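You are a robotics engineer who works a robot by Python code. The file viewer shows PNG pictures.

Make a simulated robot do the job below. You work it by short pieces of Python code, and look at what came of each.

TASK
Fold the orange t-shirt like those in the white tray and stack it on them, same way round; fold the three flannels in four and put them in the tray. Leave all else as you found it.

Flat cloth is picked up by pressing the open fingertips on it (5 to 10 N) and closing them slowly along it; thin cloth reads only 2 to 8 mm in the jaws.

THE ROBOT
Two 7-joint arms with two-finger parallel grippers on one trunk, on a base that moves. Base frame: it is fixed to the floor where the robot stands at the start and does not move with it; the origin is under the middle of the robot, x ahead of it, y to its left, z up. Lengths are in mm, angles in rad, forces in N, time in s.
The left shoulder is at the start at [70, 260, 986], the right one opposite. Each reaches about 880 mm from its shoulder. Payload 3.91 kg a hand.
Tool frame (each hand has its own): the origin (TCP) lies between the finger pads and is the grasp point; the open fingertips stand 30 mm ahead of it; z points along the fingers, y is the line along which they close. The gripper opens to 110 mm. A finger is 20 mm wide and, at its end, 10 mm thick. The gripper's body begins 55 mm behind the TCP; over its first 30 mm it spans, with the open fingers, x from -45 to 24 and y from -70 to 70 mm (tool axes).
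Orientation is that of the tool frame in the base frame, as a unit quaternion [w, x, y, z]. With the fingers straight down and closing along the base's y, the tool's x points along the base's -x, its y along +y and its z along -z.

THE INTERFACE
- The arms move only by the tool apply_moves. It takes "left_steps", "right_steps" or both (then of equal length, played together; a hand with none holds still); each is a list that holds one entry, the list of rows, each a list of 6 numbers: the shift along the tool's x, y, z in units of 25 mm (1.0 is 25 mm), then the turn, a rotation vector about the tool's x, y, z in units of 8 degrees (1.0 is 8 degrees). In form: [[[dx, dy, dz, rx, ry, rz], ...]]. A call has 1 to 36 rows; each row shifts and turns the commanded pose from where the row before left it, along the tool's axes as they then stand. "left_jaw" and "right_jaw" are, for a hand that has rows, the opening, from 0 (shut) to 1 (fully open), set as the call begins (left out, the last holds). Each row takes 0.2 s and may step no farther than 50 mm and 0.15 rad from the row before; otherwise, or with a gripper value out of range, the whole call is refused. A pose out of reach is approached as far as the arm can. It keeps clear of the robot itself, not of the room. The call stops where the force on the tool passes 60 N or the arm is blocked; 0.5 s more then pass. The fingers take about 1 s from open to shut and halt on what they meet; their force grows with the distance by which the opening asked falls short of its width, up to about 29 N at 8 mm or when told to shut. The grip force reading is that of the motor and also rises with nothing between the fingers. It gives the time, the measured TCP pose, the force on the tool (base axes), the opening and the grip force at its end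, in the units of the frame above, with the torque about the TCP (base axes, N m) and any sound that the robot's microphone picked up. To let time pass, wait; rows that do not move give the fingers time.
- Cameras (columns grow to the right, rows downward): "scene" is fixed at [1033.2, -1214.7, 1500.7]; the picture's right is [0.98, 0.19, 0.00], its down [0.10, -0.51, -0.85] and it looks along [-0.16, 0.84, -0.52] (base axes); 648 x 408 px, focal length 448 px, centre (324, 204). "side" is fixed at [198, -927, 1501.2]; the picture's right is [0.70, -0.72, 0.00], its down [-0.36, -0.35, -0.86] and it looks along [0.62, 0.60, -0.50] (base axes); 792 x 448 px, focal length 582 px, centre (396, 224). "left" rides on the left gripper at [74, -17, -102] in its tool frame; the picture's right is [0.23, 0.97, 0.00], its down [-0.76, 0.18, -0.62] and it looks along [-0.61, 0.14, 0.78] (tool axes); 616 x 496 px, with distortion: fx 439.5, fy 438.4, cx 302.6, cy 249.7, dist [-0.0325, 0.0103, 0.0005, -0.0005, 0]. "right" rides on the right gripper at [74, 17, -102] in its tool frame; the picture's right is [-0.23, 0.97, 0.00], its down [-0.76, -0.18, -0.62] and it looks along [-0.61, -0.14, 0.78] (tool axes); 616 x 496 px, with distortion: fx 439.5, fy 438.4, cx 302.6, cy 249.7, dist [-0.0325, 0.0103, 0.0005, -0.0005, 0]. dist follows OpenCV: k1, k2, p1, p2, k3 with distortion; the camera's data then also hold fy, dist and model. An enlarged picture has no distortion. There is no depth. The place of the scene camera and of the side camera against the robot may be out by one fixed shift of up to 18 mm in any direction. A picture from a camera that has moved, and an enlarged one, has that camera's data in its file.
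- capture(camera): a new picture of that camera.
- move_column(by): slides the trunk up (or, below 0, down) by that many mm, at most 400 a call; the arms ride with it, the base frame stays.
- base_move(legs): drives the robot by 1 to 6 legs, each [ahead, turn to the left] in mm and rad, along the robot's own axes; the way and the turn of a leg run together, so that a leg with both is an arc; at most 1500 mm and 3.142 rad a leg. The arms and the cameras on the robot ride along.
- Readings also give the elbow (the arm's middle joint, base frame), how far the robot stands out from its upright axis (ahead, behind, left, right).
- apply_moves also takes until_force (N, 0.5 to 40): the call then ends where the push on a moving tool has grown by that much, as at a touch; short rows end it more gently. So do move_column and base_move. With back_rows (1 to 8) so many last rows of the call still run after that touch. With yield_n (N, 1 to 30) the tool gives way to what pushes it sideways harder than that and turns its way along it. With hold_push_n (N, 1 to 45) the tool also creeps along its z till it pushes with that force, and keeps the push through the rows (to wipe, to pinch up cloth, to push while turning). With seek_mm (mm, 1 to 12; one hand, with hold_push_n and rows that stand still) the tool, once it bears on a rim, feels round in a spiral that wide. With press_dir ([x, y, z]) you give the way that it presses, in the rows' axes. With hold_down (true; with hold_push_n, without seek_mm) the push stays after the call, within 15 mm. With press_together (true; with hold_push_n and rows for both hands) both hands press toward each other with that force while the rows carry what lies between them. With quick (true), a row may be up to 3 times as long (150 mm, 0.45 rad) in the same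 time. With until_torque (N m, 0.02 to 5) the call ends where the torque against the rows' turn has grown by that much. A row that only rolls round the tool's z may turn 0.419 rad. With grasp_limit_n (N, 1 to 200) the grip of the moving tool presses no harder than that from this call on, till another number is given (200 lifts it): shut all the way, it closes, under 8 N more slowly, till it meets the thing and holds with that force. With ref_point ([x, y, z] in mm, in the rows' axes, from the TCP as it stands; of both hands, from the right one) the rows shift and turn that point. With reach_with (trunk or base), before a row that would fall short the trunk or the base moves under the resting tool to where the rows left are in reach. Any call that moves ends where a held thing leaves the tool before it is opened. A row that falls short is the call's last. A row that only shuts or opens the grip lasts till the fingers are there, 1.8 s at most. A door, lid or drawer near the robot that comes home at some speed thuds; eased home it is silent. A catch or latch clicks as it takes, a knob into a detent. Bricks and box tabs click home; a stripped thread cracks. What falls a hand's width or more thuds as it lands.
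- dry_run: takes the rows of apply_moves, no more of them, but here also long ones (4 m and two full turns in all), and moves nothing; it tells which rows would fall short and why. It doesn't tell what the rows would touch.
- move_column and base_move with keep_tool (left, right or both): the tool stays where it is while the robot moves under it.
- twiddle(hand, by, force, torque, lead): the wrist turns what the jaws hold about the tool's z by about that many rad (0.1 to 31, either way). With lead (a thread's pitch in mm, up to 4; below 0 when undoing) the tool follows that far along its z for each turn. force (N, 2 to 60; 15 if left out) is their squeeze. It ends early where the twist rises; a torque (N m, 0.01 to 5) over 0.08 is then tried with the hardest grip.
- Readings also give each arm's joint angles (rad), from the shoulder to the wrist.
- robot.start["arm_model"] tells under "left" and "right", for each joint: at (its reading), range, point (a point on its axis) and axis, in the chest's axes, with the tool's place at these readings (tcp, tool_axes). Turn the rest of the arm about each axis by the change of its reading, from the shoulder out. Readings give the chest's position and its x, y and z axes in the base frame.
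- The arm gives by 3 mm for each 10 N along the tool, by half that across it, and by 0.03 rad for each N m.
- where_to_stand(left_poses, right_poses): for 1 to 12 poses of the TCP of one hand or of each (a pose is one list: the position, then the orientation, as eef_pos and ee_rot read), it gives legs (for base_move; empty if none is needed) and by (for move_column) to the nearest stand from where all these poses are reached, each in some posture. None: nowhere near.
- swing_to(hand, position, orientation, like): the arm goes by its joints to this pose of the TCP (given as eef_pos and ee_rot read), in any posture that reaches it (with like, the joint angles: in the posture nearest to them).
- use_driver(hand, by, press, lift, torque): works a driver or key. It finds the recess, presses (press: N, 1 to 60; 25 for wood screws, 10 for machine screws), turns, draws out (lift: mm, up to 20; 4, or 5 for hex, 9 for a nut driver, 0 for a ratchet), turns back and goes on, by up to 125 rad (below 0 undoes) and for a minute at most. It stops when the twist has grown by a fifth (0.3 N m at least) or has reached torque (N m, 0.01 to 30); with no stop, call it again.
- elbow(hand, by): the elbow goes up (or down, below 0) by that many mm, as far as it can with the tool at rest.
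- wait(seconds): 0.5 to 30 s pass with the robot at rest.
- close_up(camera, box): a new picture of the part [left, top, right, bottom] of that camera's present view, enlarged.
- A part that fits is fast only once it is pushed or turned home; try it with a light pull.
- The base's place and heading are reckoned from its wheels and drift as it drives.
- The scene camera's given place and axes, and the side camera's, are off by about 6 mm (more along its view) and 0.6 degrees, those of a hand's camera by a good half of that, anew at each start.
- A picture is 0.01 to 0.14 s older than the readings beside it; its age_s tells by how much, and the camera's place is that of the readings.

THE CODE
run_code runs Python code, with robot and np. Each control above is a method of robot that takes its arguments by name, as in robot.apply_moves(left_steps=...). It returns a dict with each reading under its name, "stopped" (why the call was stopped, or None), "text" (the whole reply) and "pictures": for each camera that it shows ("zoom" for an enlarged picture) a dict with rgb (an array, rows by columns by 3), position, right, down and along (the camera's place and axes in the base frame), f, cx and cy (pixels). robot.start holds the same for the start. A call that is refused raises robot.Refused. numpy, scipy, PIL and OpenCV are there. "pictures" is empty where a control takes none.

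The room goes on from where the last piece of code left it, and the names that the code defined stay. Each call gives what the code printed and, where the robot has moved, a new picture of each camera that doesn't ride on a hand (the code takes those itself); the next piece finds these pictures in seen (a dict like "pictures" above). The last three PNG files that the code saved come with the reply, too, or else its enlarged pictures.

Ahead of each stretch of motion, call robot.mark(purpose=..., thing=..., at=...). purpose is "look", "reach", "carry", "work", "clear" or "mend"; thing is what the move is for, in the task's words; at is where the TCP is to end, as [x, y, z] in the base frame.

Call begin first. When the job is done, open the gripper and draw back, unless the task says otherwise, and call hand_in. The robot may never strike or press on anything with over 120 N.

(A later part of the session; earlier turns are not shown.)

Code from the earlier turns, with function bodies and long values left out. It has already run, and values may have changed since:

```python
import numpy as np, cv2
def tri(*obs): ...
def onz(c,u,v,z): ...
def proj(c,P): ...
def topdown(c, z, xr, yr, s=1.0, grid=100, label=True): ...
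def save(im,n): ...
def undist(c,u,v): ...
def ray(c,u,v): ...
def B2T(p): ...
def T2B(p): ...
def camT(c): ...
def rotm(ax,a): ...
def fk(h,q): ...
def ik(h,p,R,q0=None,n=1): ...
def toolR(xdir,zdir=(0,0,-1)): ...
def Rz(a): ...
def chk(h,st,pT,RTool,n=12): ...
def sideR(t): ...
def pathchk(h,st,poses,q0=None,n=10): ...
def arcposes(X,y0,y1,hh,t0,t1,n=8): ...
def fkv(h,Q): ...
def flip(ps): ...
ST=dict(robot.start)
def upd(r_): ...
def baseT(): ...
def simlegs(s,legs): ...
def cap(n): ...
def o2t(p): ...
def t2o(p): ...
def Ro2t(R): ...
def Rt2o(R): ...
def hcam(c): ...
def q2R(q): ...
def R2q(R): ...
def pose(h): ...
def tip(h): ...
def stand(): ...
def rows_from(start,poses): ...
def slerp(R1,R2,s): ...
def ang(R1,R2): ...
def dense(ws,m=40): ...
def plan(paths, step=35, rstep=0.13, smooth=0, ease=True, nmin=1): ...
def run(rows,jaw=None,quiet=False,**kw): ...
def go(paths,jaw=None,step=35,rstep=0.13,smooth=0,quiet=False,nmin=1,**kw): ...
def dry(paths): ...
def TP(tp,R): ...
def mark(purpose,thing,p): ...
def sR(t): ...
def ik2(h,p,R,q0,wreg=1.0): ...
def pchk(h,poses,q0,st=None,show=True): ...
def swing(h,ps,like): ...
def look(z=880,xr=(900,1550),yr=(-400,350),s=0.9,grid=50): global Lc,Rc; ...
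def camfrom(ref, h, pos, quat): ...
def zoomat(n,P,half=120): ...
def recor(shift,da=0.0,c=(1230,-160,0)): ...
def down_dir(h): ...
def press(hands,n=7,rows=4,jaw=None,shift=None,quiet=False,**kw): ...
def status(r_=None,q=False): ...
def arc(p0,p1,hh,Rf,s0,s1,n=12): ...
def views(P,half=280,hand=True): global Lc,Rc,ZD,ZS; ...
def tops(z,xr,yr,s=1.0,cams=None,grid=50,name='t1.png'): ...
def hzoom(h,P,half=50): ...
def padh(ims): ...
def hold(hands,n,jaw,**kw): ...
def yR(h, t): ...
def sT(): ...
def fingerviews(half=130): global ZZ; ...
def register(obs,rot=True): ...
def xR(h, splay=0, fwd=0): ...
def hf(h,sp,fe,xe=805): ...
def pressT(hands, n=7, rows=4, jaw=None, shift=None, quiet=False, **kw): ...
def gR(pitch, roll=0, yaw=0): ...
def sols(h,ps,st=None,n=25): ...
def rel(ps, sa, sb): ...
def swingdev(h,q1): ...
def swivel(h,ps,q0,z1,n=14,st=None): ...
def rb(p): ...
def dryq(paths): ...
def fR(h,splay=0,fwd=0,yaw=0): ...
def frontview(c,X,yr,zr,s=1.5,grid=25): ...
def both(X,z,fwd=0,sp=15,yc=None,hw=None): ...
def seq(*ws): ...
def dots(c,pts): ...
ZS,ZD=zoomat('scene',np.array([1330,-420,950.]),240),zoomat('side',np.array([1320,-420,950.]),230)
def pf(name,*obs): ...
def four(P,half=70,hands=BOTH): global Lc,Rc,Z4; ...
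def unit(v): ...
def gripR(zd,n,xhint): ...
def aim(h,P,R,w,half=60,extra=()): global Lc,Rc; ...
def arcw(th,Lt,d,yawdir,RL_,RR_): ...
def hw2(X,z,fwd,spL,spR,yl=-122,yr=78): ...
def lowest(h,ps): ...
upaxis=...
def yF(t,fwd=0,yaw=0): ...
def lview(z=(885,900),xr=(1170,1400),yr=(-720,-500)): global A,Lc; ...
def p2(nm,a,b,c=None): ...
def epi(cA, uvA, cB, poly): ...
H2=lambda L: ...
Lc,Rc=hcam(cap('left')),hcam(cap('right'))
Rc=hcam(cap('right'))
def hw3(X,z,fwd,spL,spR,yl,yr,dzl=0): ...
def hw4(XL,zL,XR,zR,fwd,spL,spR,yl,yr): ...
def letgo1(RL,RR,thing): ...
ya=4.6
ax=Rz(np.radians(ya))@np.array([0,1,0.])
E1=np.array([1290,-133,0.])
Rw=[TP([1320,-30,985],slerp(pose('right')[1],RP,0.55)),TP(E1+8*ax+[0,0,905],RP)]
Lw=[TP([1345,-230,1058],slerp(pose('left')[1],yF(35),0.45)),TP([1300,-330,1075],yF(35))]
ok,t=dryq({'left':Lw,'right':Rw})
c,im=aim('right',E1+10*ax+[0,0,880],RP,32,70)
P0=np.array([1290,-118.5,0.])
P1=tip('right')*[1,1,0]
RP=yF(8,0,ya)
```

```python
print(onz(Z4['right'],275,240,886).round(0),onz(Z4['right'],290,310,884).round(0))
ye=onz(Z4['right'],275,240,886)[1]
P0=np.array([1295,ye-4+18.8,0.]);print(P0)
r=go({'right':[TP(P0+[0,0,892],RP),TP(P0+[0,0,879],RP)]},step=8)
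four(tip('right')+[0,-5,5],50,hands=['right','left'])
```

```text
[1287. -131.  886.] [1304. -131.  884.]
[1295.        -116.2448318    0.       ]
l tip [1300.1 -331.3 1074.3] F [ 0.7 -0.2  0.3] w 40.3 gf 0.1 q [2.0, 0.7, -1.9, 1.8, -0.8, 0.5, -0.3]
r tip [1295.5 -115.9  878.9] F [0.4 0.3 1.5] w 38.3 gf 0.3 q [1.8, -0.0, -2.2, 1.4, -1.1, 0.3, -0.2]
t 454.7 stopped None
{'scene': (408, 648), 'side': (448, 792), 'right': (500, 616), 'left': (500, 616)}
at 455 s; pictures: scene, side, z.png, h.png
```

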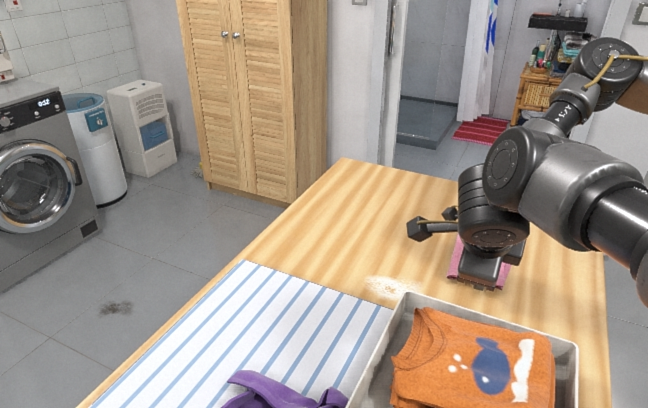

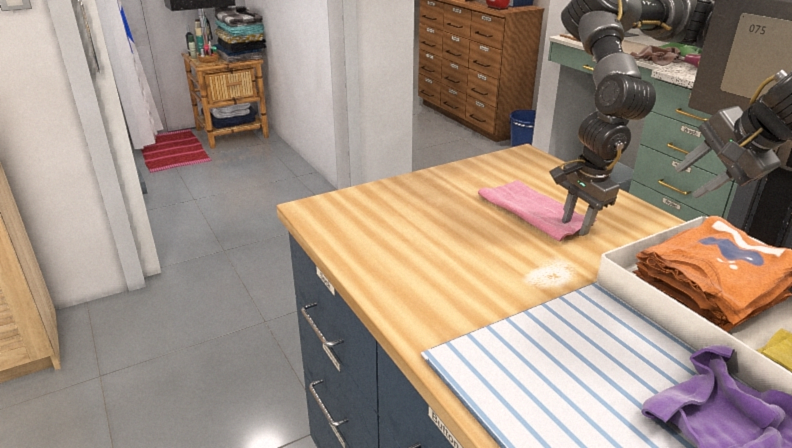

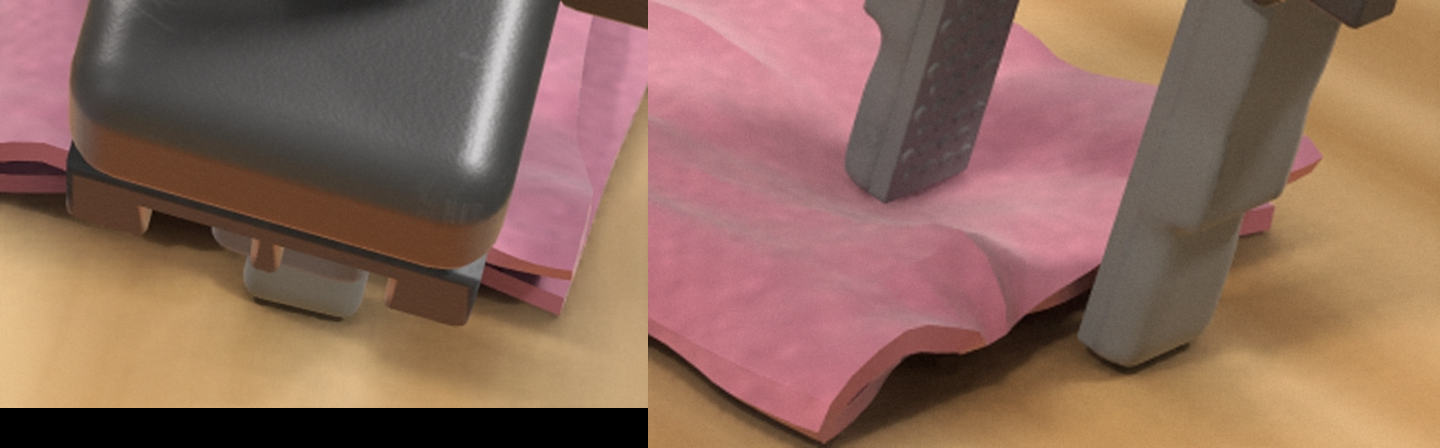

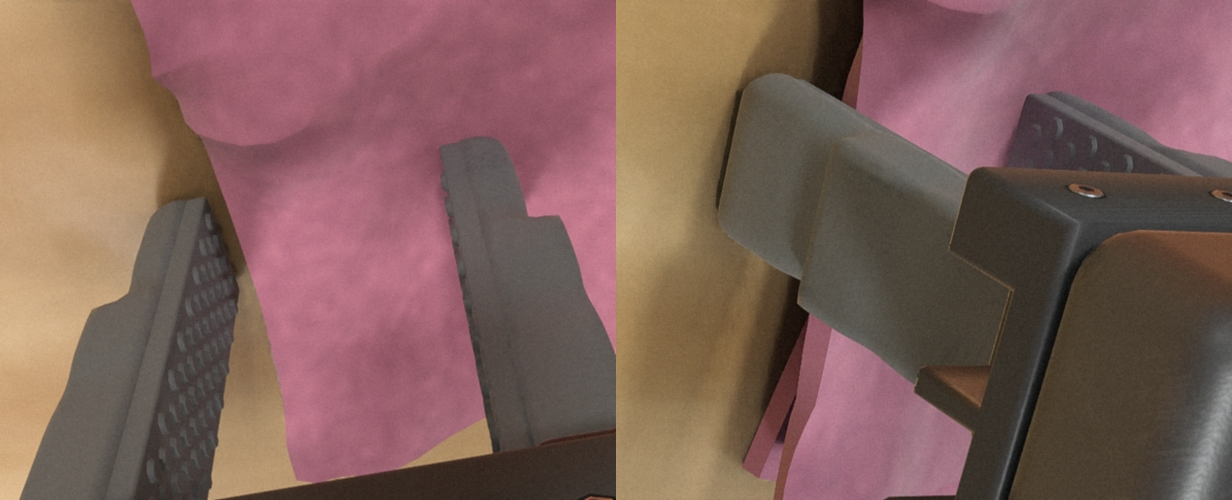

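```python
for d,z_,j in((6,878.4,26),(12,878,14),(16,878,0)):
    r=go({'right':[TP(P0+d*ax+[0,0,z_],RP)]},jaw=j,nmin=2,quiet=True)
r=hold(['right'],2,0)
P1=tip('right')*[1,1,0]
mark('work','pink flannel second fold',TP([1270,100,898],yF(-42,0,ya))[0])
r=go({'right':[TP(P1+5*ax+[0,0,903],yF(7,0,ya)),TP(P1+23*ax+[0,0,930],yF(3,0,ya))]},step=14,smooth=3)
four(tip('right')+[0,0,-20],80,hands=['right','left'])
```

```text
l tip [1300.9 -331.4 1074.6] F [ 1.2 -0.1  0.3] w 40.3 gf 0.1 q [2.0, 0.7, -1.9, 1.8, -0.8, 0.5, -0.3]
r tip [1293.7 -101.3  879.4] F [ 0.1 -1.8  7.7] w 7.3 gf 19.6 q [1.8, 0.0, -2.2, 1.4, -1.1, 0.2, -0.2]
t 458.3 stopped None | left_mean force: [1.05, -0.35, 0.28] / right_mean force: [-0.44, -1.86, 7.7]
l tip [1300.  -330.8 1074.4] F [1.5 0.3 0.2] w 40.3 gf 0.0 q [2.0, 0.7, -1.9, 1.8, -0.8, 0.5, -0.3]
r tip [1291.3  -76.5  926.4] F [ 0.2  0.1 -0.4] w 4.6 gf 29.3 q [1.9, 0.2, -2.2, 1.6, -1.1, 0.3, -0.3]
t 459.9 stopped None
{'scene': (408, 648), 'side': (448, 792), 'right': (500, 616), 'left': (500, 616)}
at 460 s; pictures: scene, side, z.png, h.png
```

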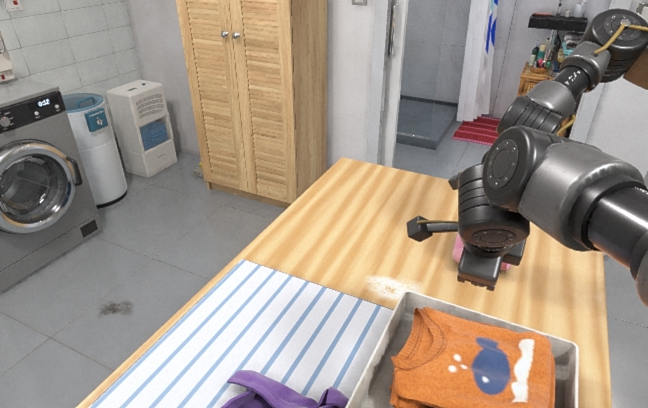

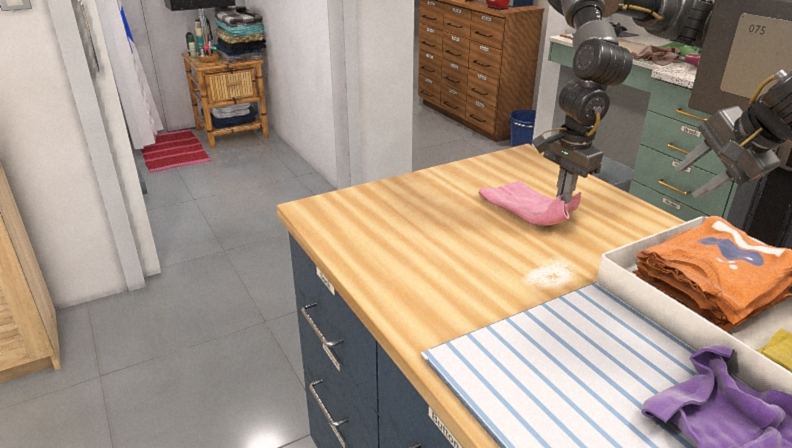

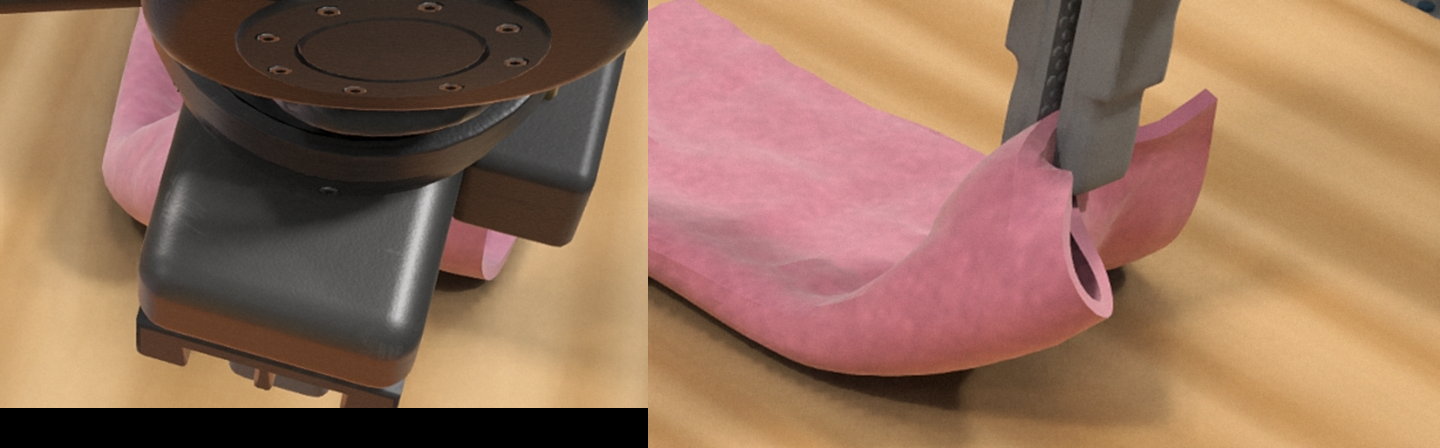

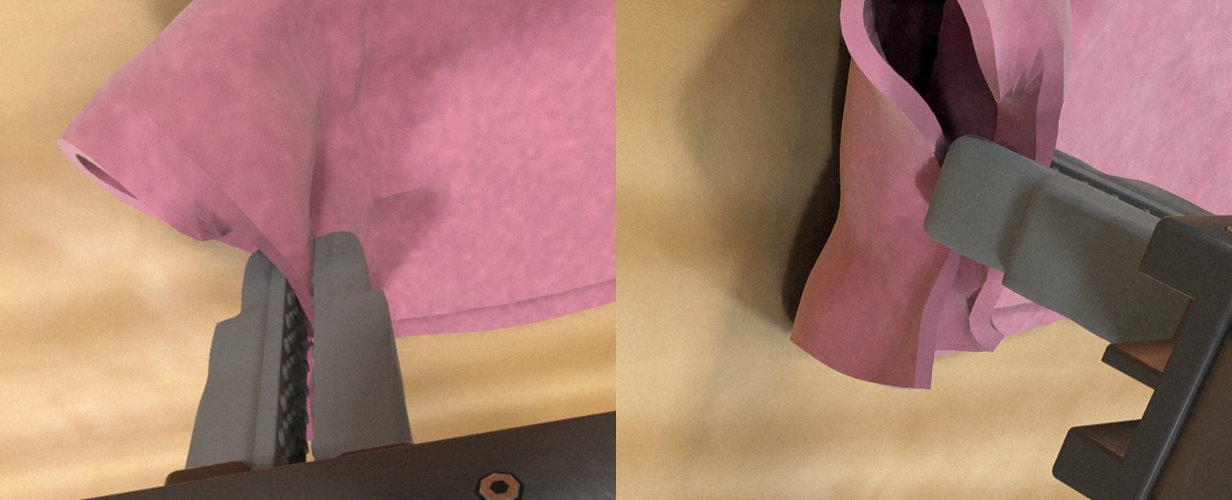

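```python
def onax(s,z_): return P1+s*ax+[0,0,z_]
r=go({'right':[TP(onax(62,958),yF(-3,0,ya)),TP(onax(112,966),yF(-14,0,ya)),TP(onax(162,946),yF(-28,0,ya)),TP(onax(186,923),yF(-38,0,ya))]},step=18,rstep=0.1,smooth=6)
views(np.array([1275,55,900.]),170)
```

```text
l tip [1300.3 -330.7 1074.5] F [ 0.8 -0.3 -0.1] w 40.3 gf 0.1 q [2.0, 0.7, -1.9, 1.8, -0.8, 0.5, -0.3]
r tip [1279.3   84.5  922.8] F [-0.5 -0.1  0.6] w 4.3 gf 28.9 q [1.7, 0.8, -2.1, 1.4, -0.7, 0.7, -0.8]
t 463.0 stopped None
at 463 s; pictures: scene, side, z.png, h.png
```

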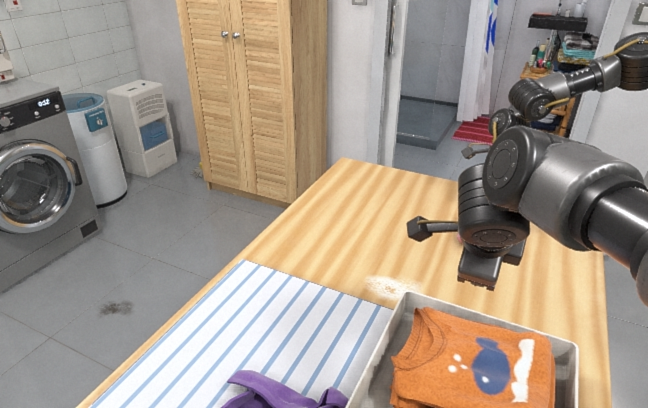

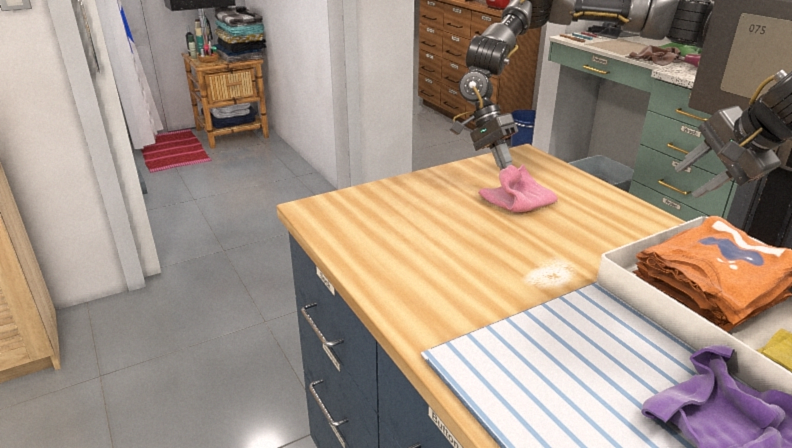

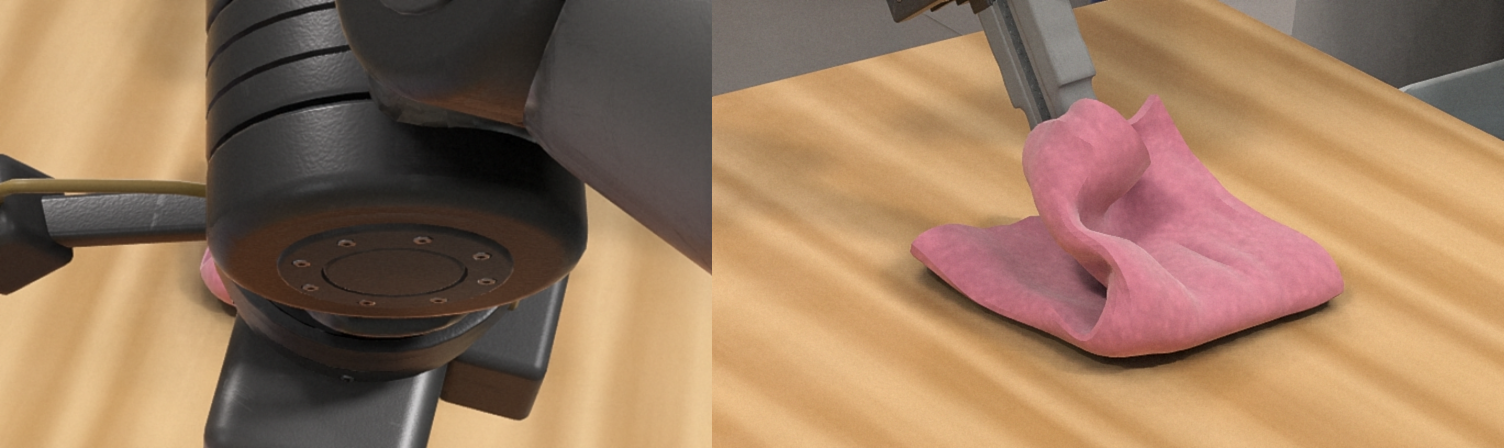

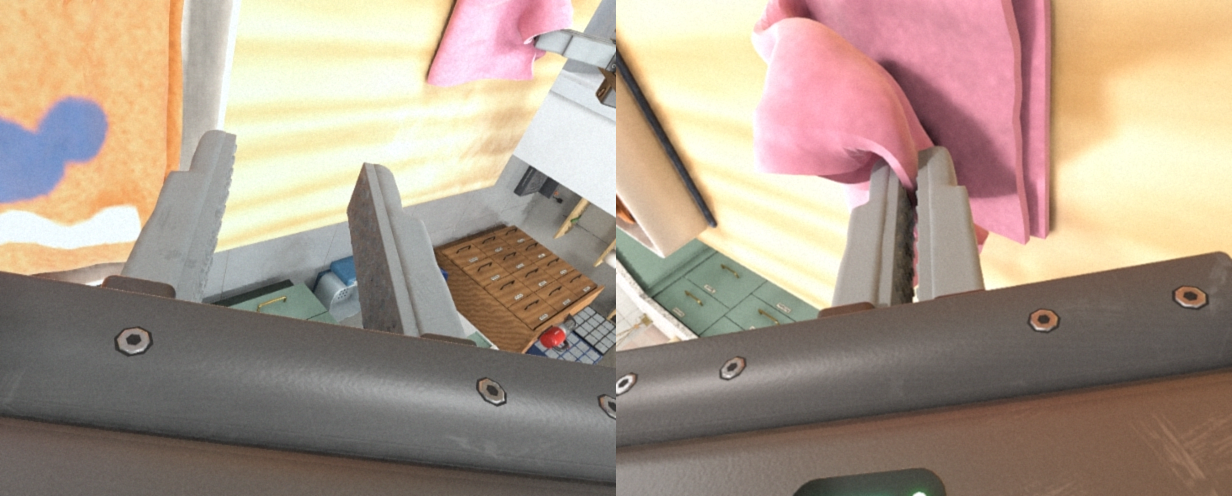

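```python
e1=onz(Rc,1020-616,130,883);e2=onz(Rc,1050-616,130,879);print(e1.round(0),e2.round(0))
ye=e2[1];RR=yF(-44,0,ya)
w=TP([1276,ye-20,896],RR);print(lowest('right',w))
r=go({'right':[TP([1276.5,ye-23,909],yF(-42,0,ya)),w]},step=10,rstep=0.08,smooth=2)
mark('clear','pink flannel',TP([1280,190,975],RR)[0])
r=go({'right':[TP(tip('right')+8*upaxis(RR),RR)]},jaw=20,nmin=3,quiet=True)
r=go({'right':[TP(tip('right')+[-3,40,6],RR),TP([1275,175,960],yF(-42,0,ya))]},step=20,smooth=3)
views(np.array([1275,55,900.]),170)
```

```text
[1277.  102.  883.] [1277.  112.  879.]
(array([1312.,  204.,  909.]), np.float64(98.0))
l tip [1300.2 -330.8 1074.4] F [0.8 0.  0.3] w 40.3 gf 0.0 q [2.0, 0.7, -1.9, 1.8, -0.8, 0.5, -0.3]
r tip [1275.4   90.9  896.6] F [-0.2  0.3  0.8] w 4.3 gf 29.1 q [1.6, 0.8, -2.1, 1.3, -0.6, 0.8, -0.9]
t 464.5 stopped None
l tip [1300.1 -330.7 1074.3] F [ 0.9 -0.5 -0.4] w 40.3 gf 0.0 q [2.0, 0.7, -1.9, 1.8, -0.8, 0.5, -0.3]
r tip [1275.   174.9  960.2] F [-0.1  0.3  0.1] w 20.5 gf 0.1 q [1.8, 0.9, -2.3, 1.2, -0.8, 1.0, -1.0]
t 467.4 stopped None
at 467 s; pictures: scene, side, z.png, h.png
```

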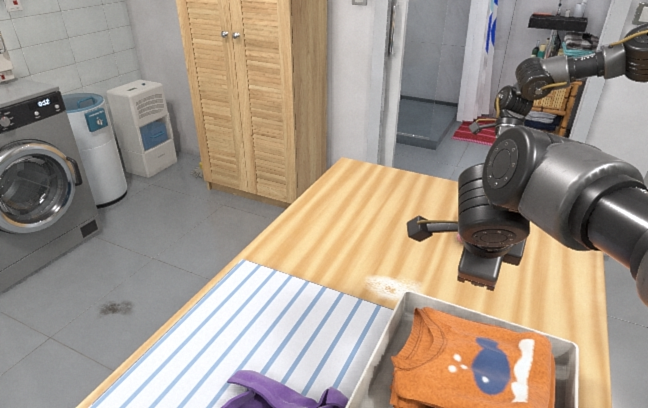

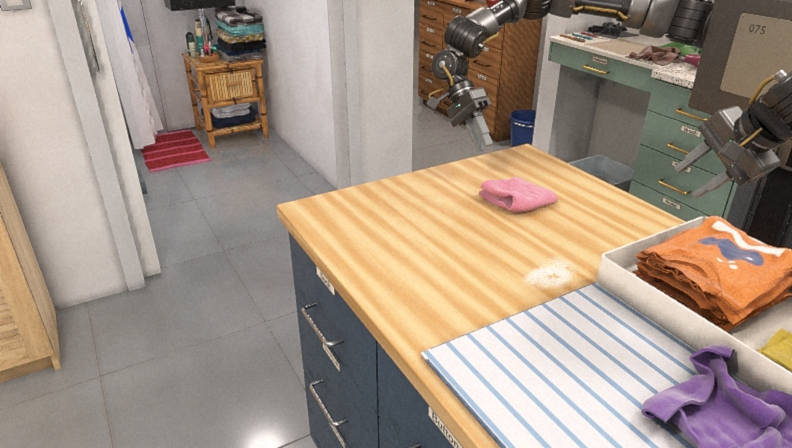

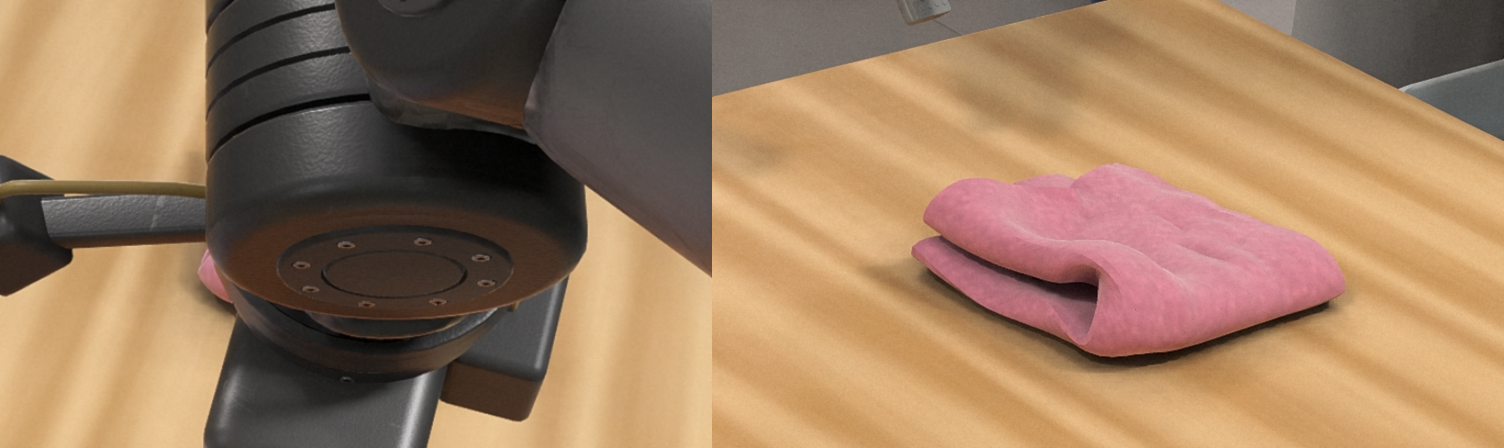

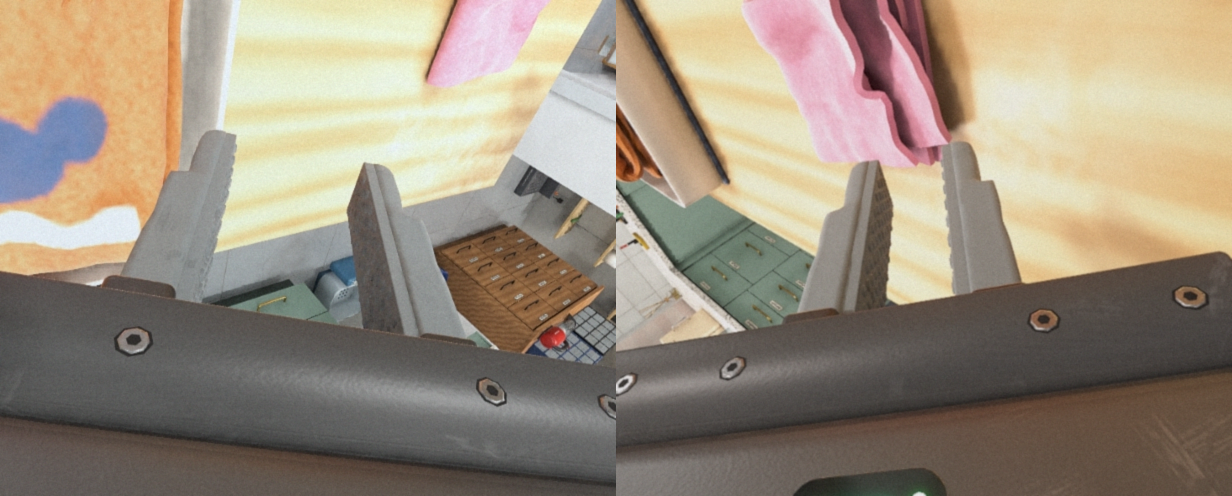

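```python
print(tri((Lc,428,82),(ZD,1343-712,290)),onz(ZD,1100-712,356,878).round(0))
RS=yF(27,0,ya);S=np.array([1283,-6,888.])
Lw=[TP([1290,-160,1040],yF(32,0,2)),TP(S-42*RS[:,2],RS)]
Rw=[TP([1300,170,1020],slerp(pose('right')[1],fR('right',62,0),0.5)),TP([1320,150,1075],fR('right',62,0))]
ok,t=dryq({'left':Lw,'right':Rw});print(t)
if ok:
    mark('reach','folded pink flannel',TP(S,RS)[0])
    r=go({'left':Lw,'right':Rw},jaw={'left':34,'right':30},step=35,rstep=0.14,smooth=6)
c,im=aim('left',S,RS,34,80)
save(padh([im,topdown(Lc,886,(1200,1370),(-50,130),2.9,grid=20)]),'h.png')
views(np.array([1282,40,900.]),170,hand=False)
```

```text
(array([1340.14876697,  -19.42145701,  884.55974488]), [0.9, 0.9]) [1226.   -2.  878.]
every row is in reach
l tip [1283.4  -25.6  924.4] F [ 1.  -0.5  0.2] w 34.3 gf 0.1 q [1.7, -0.2, -1.9, 1.1, -0.8, 0.3, -0.0]
r tip [1320.   149.4 1074.8] F [-0.2 -0.3  0.1] w 30.4 gf 0.0 q [1.6, 1.1, -1.5, 1.4, -1.2, 1.0, 0.5]
t 470.5 stopped None
at 471 s; pictures: scene, side, h.png, z.png
```

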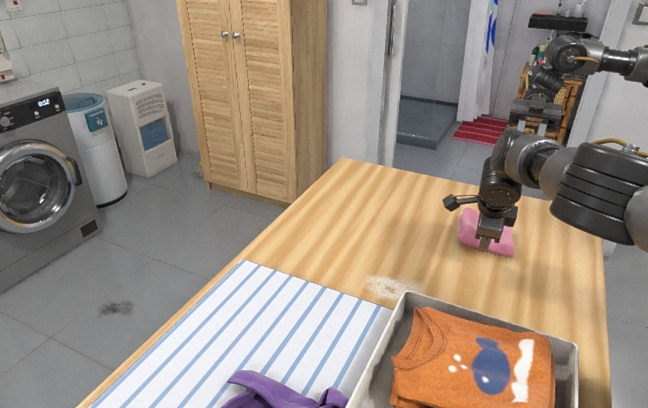

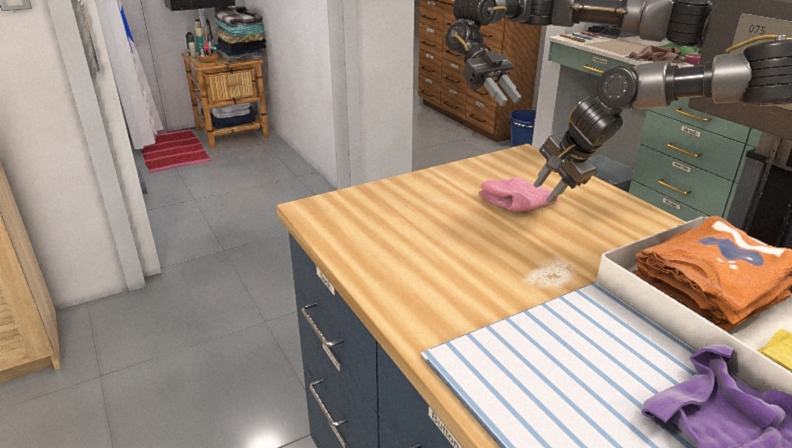

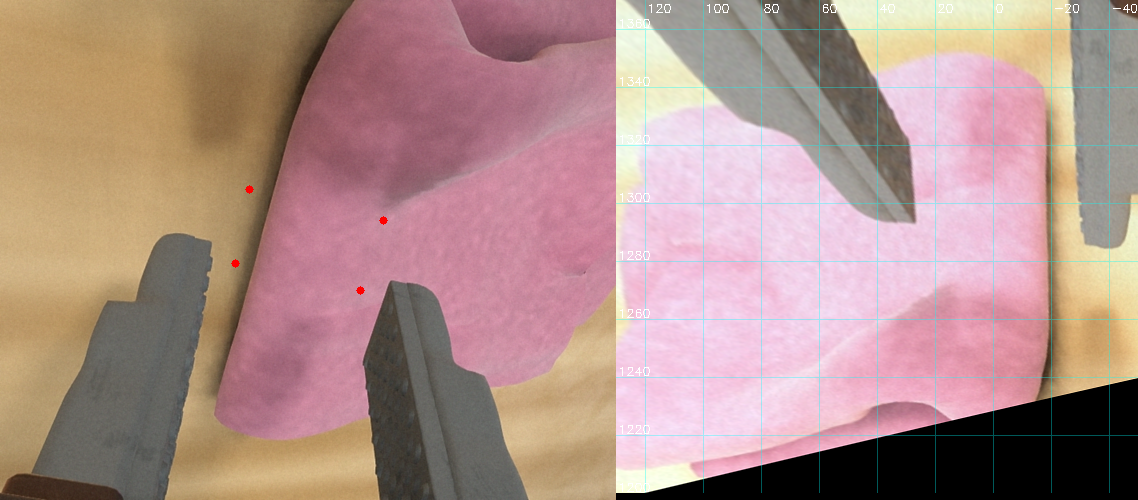

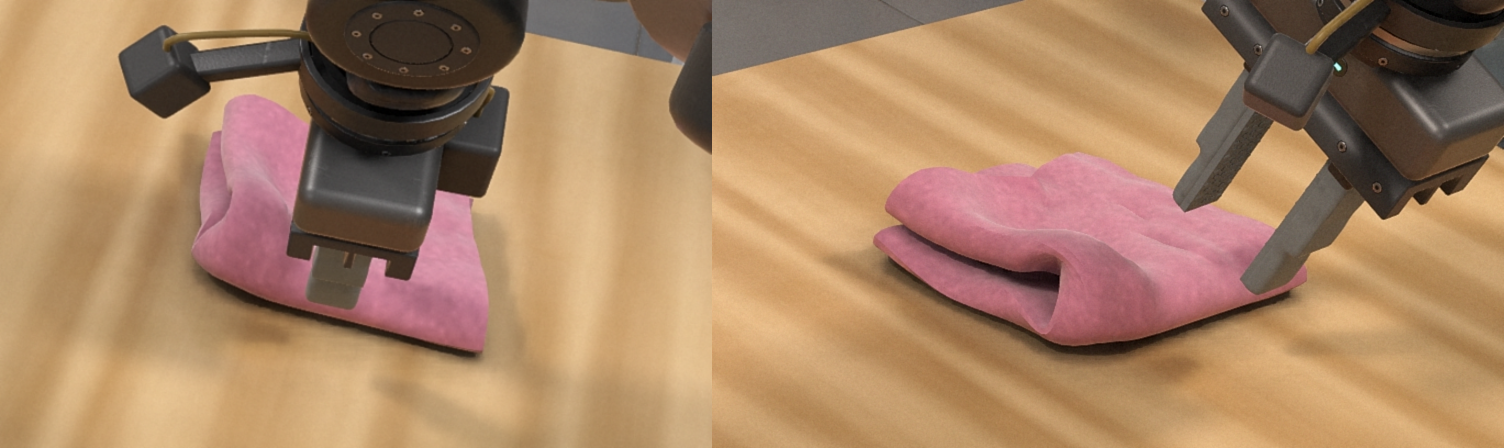

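```python
RS=yF(27,0,2)
r=go({'left':[TP([1283,-6,887.8],RS)]},step=15)
for cy,cz,j in((-0.5,885,22),(4.5,883,10),(6,883,0)):
    r=go({'left':[TP([1283,cy,cz],RS)]},jaw=j,nmin=2,quiet=True)
r=hold(['left'],2,0)
mark('carry','folded pink flannel',TP([1350,-608,920],yF(40,0,-90))[0])
r=go({'left':[TP([1283,18,935],RS),TP([1283,10,1020],yF(25))]},step=20,smooth=4)
four(tip('left')+[0,20,-50],110,hands=['left'])
```

```text
l tip [1283.2   -5.7  888.4] F [ 0.5 -0.4  0.1] w 34.3 gf 0.0 q [1.6, -0.3, -2.0, 1.0, -0.7, 0.3, -0.1]
r tip [1320.   150.1 1075.5] F [-0.2  0.1  0.2] w 30.4 gf 0.0 q [1.6, 1.1, -1.5, 1.4, -1.2, 1.0, 0.5]
t 471.7 stopped None
l tip [1283.1    6.2  882.7] F [ 0.9 -0.7  1. ] w 4.3 gf 29.0 q [1.6, -0.3, -2.0, 0.9, -0.7, 0.4, -0.1]
r tip [1320.1  150.1 1075.5] F [-0.2  0.   0.1] w 30.4 gf 0.0 q [1.6, 1.1, -1.5, 1.4, -1.2, 1.0, 0.5]
t 474.8 stopped None | left_mean force: [0.78, -0.99, 0.96] / right_mean force: [-0.2, 0.05, 0.18]
l tip [1282.2    9.9 1020.7] F [ 0.6 -0.4 -0.3] w 4.3 gf 28.6 q [1.8, -0.3, -2.0, 0.9, -0.8, 0.6, -0.1]
r tip [1320.   150.2 1075.4] F [-0.2  0.1  0.1] w 30.4 gf 0.1 q [1.6, 1.1, -1.5, 1.4, -1.2, 1.0, 0.5]
t 476.8 stopped None
{'scene': (408, 648), 'side': (448, 792), 'left': (500, 616)}
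at 477 s; pictures: scene, side, z.png, h.png
```

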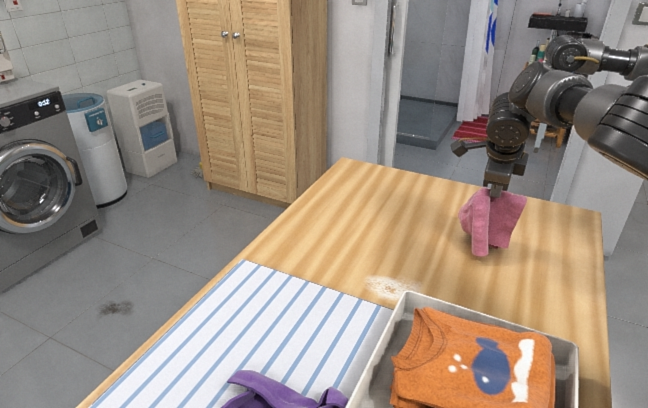

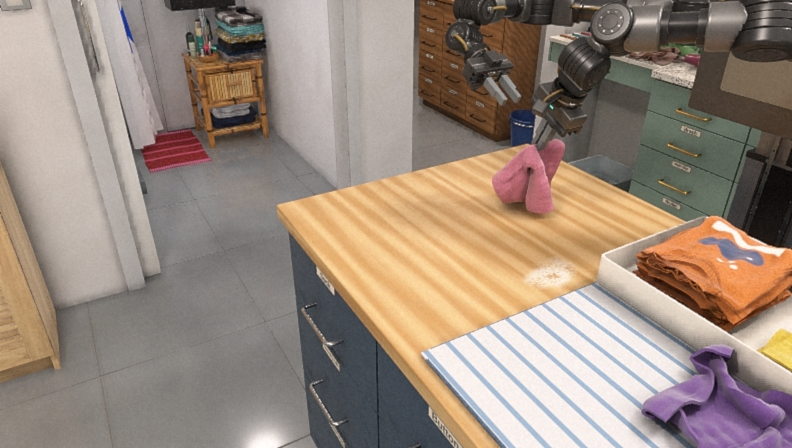

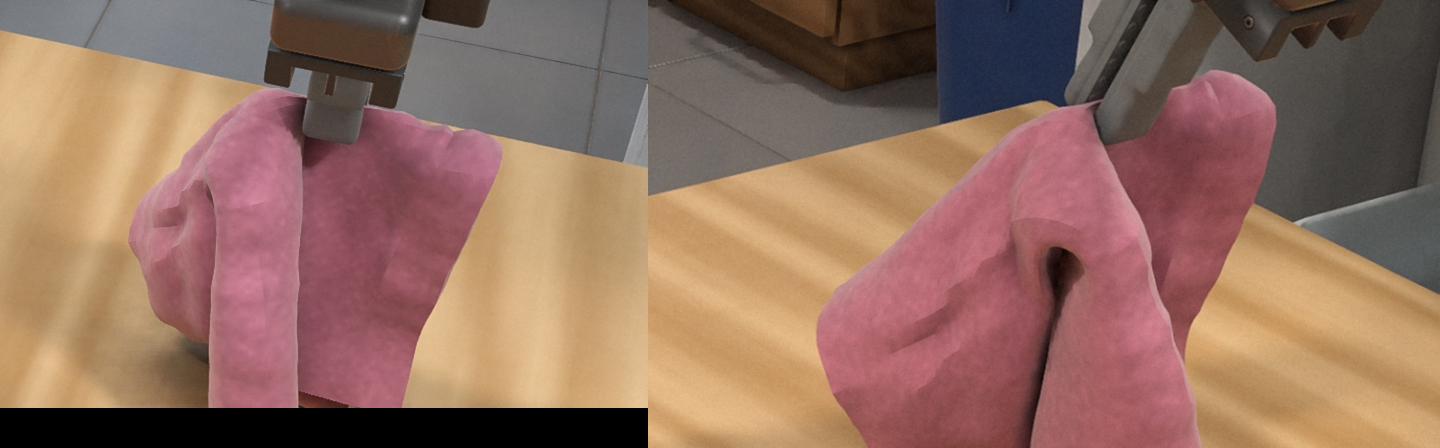

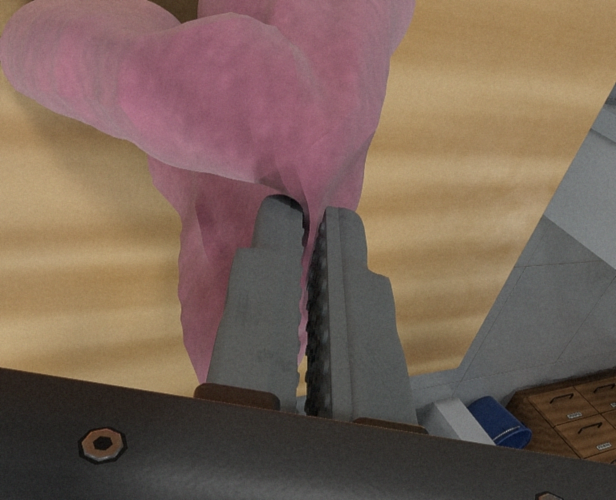

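```python
four(tip('left')+[0,0,-70],130,hands=['left','right'])
```

```text
{'scene': (408, 648), 'side': (448, 792), 'left': (500, 616), 'right': (500, 616)}
at 478 s; pictures: z.png, h.png
```

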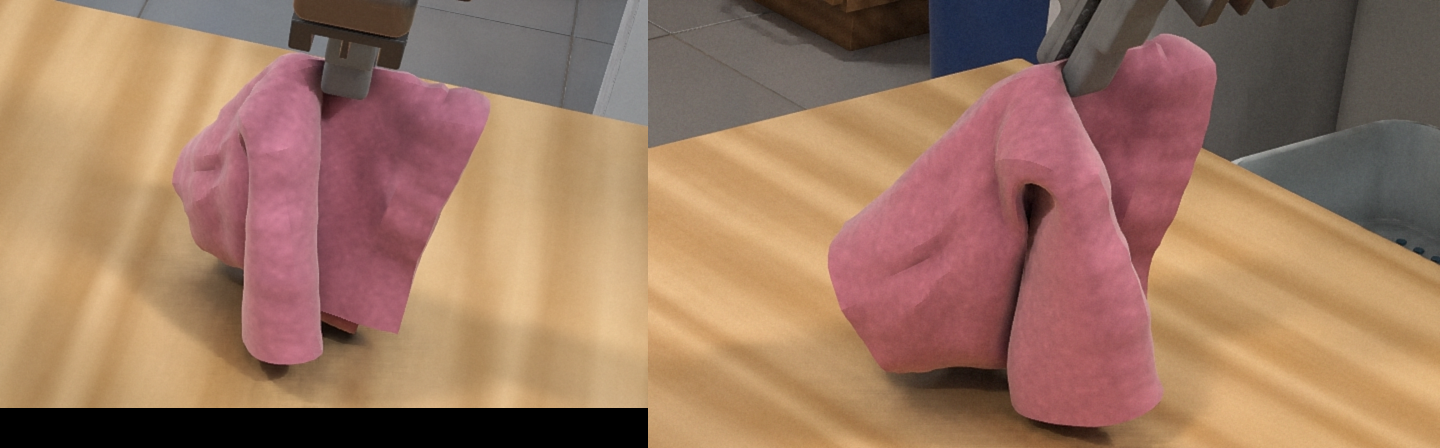

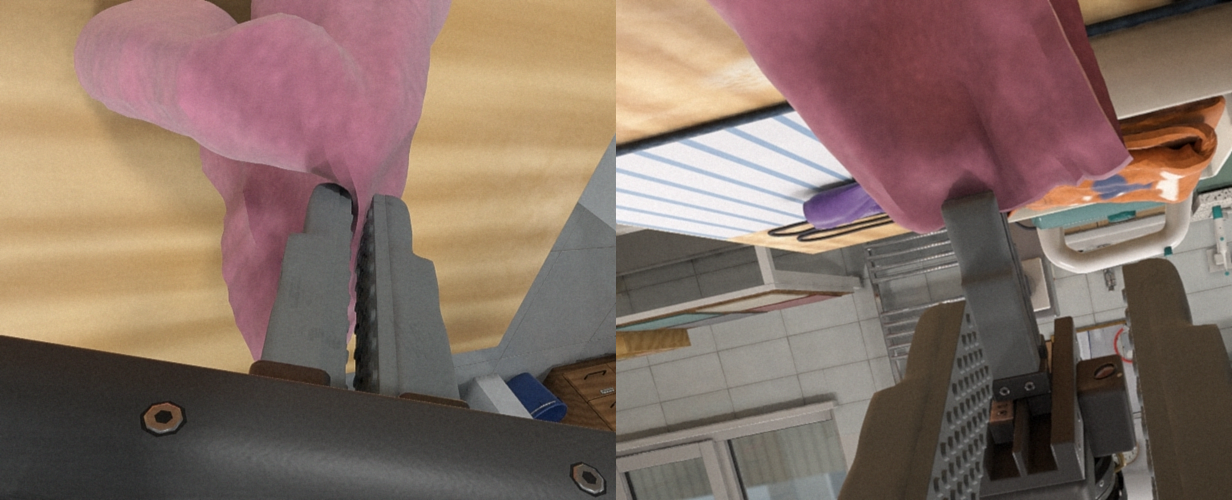

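```python
Lw=[TP([1290,-70,1100],yF(16)),TP([1310,-230,1150],yF(0,0,-10))]
ok,t=dryq({'left':Lw});print(t)
if ok: r=go({'left':Lw},step=28,smooth=8)
four(tip('left')+[0,0,-70],130,hands=['left','right'])
```

```text
every row is in reach
l tip [1309.5 -230.3 1149.3] F [-0.3 -0.4 -0.5] w 4.0 gf 28.8 q [2.3, -0.0, -2.1, 1.4, -1.2, 0.8, -0.4]
r tip [1320.2  150.3 1075.4] F [-0.2  0.1  0.2] w 30.4 gf 0.1 q [1.6, 1.1, -1.5, 1.4, -1.2, 1.0, 0.5]
t 480.8 stopped None
{'scene': (408, 648), 'side': (448, 792), 'left': (500, 616), 'right': (500, 616)}
at 481 s; pictures: scene, side, z.png, h.png
```

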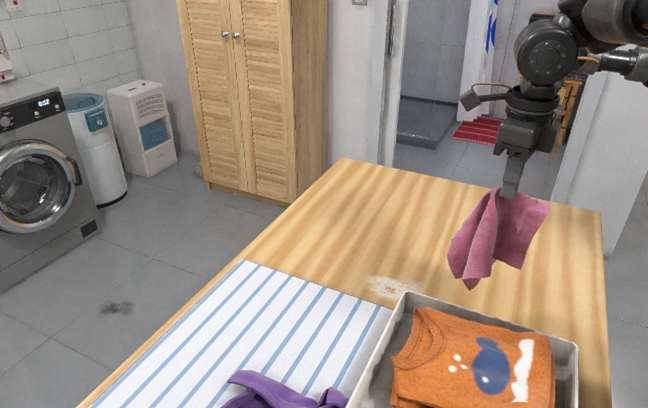

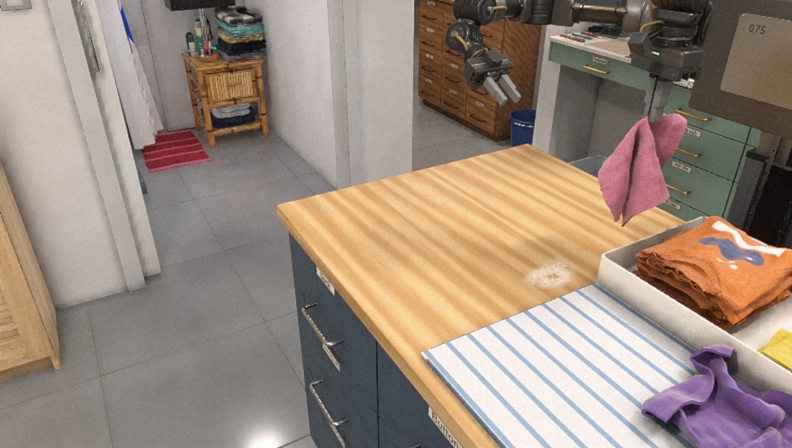

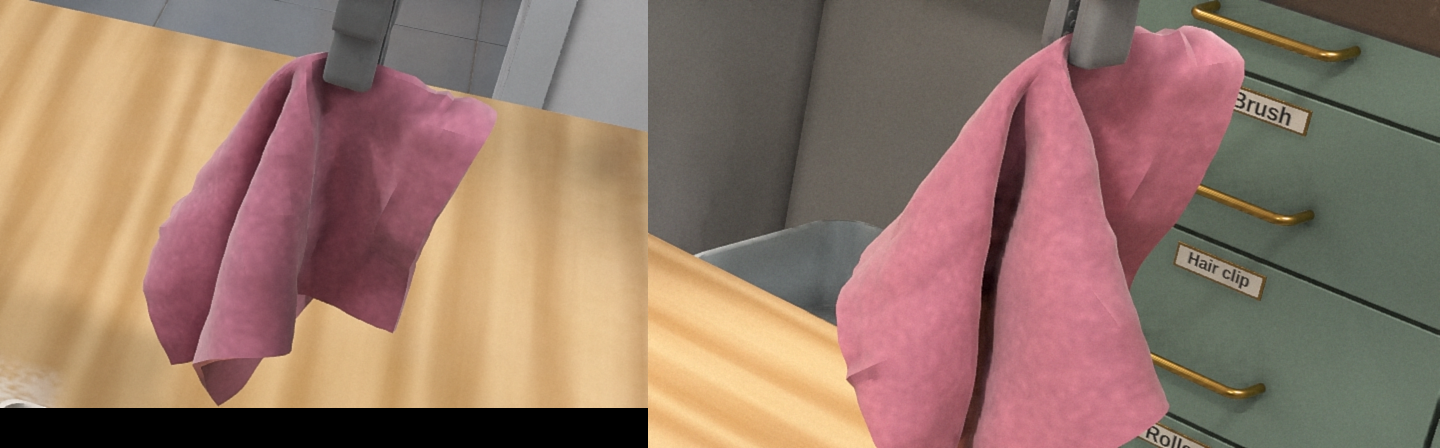

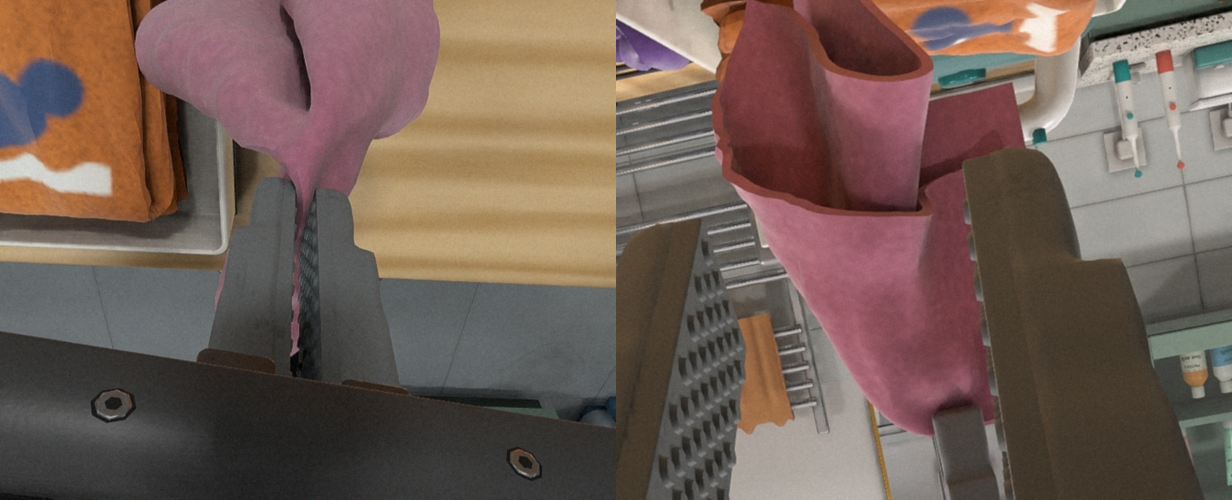

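```python
mark('mend','pink flannel',TP([1280,-150,1190],yF(6,3,35))[0])
Lw=[TP([1280,-150,1190],yF(6,3,35))]
ok,t=dryq({'left':Lw});print(t)
if ok:
    r=go({'left':Lw},step=20,rstep=0.1)
    r=swing('right',TP([1400,10,1075],fR('right',88,0,-45)),[1.1,1.05,-1.9,2.3,0.6,-0.3,1.0])
print(o2t(ST['right_elbow']).round(0))
four(tip('left')+[10,10,-100],130,hands=['right'])
```

```text
every row is in reach
l tip [1280.  -148.6 1190.3] F [ 0.2 -0.7  0.1] w 4.3 gf 28.8 q [2.3, -0.3, -2.1, 1.0, -1.2, 0.9, 0.4]
r tip [1320.1  150.1 1075.7] F [-0.3  0.1  0.2] w 30.4 gf 0.0 q [1.6, 1.1, -1.5, 1.4, -1.2, 1.0, 0.5]
t 483.0 stopped None
l tip [1279.9 -149.3 1189.8] F [ 0.  -0.4 -0.6] w 4.3 gf 28.7 q [2.3, -0.3, -2.1, 1.0, -1.2, 0.9, 0.4]
r tip [1399.4   10.3 1074.6] F [ 0.1 -0.1  0.4] w 30.4 gf 0.1 q [1.1, 1.4, -1.8, 2.5, 0.5, -0.2, 0.9]
t 485.9 stopped None
[1691.  423. 1171.]
{'scene': (408, 648), 'side': (448, 792), 'right': (500, 616)}
at 486 s; pictures: scene, side, z.png, h.png
```

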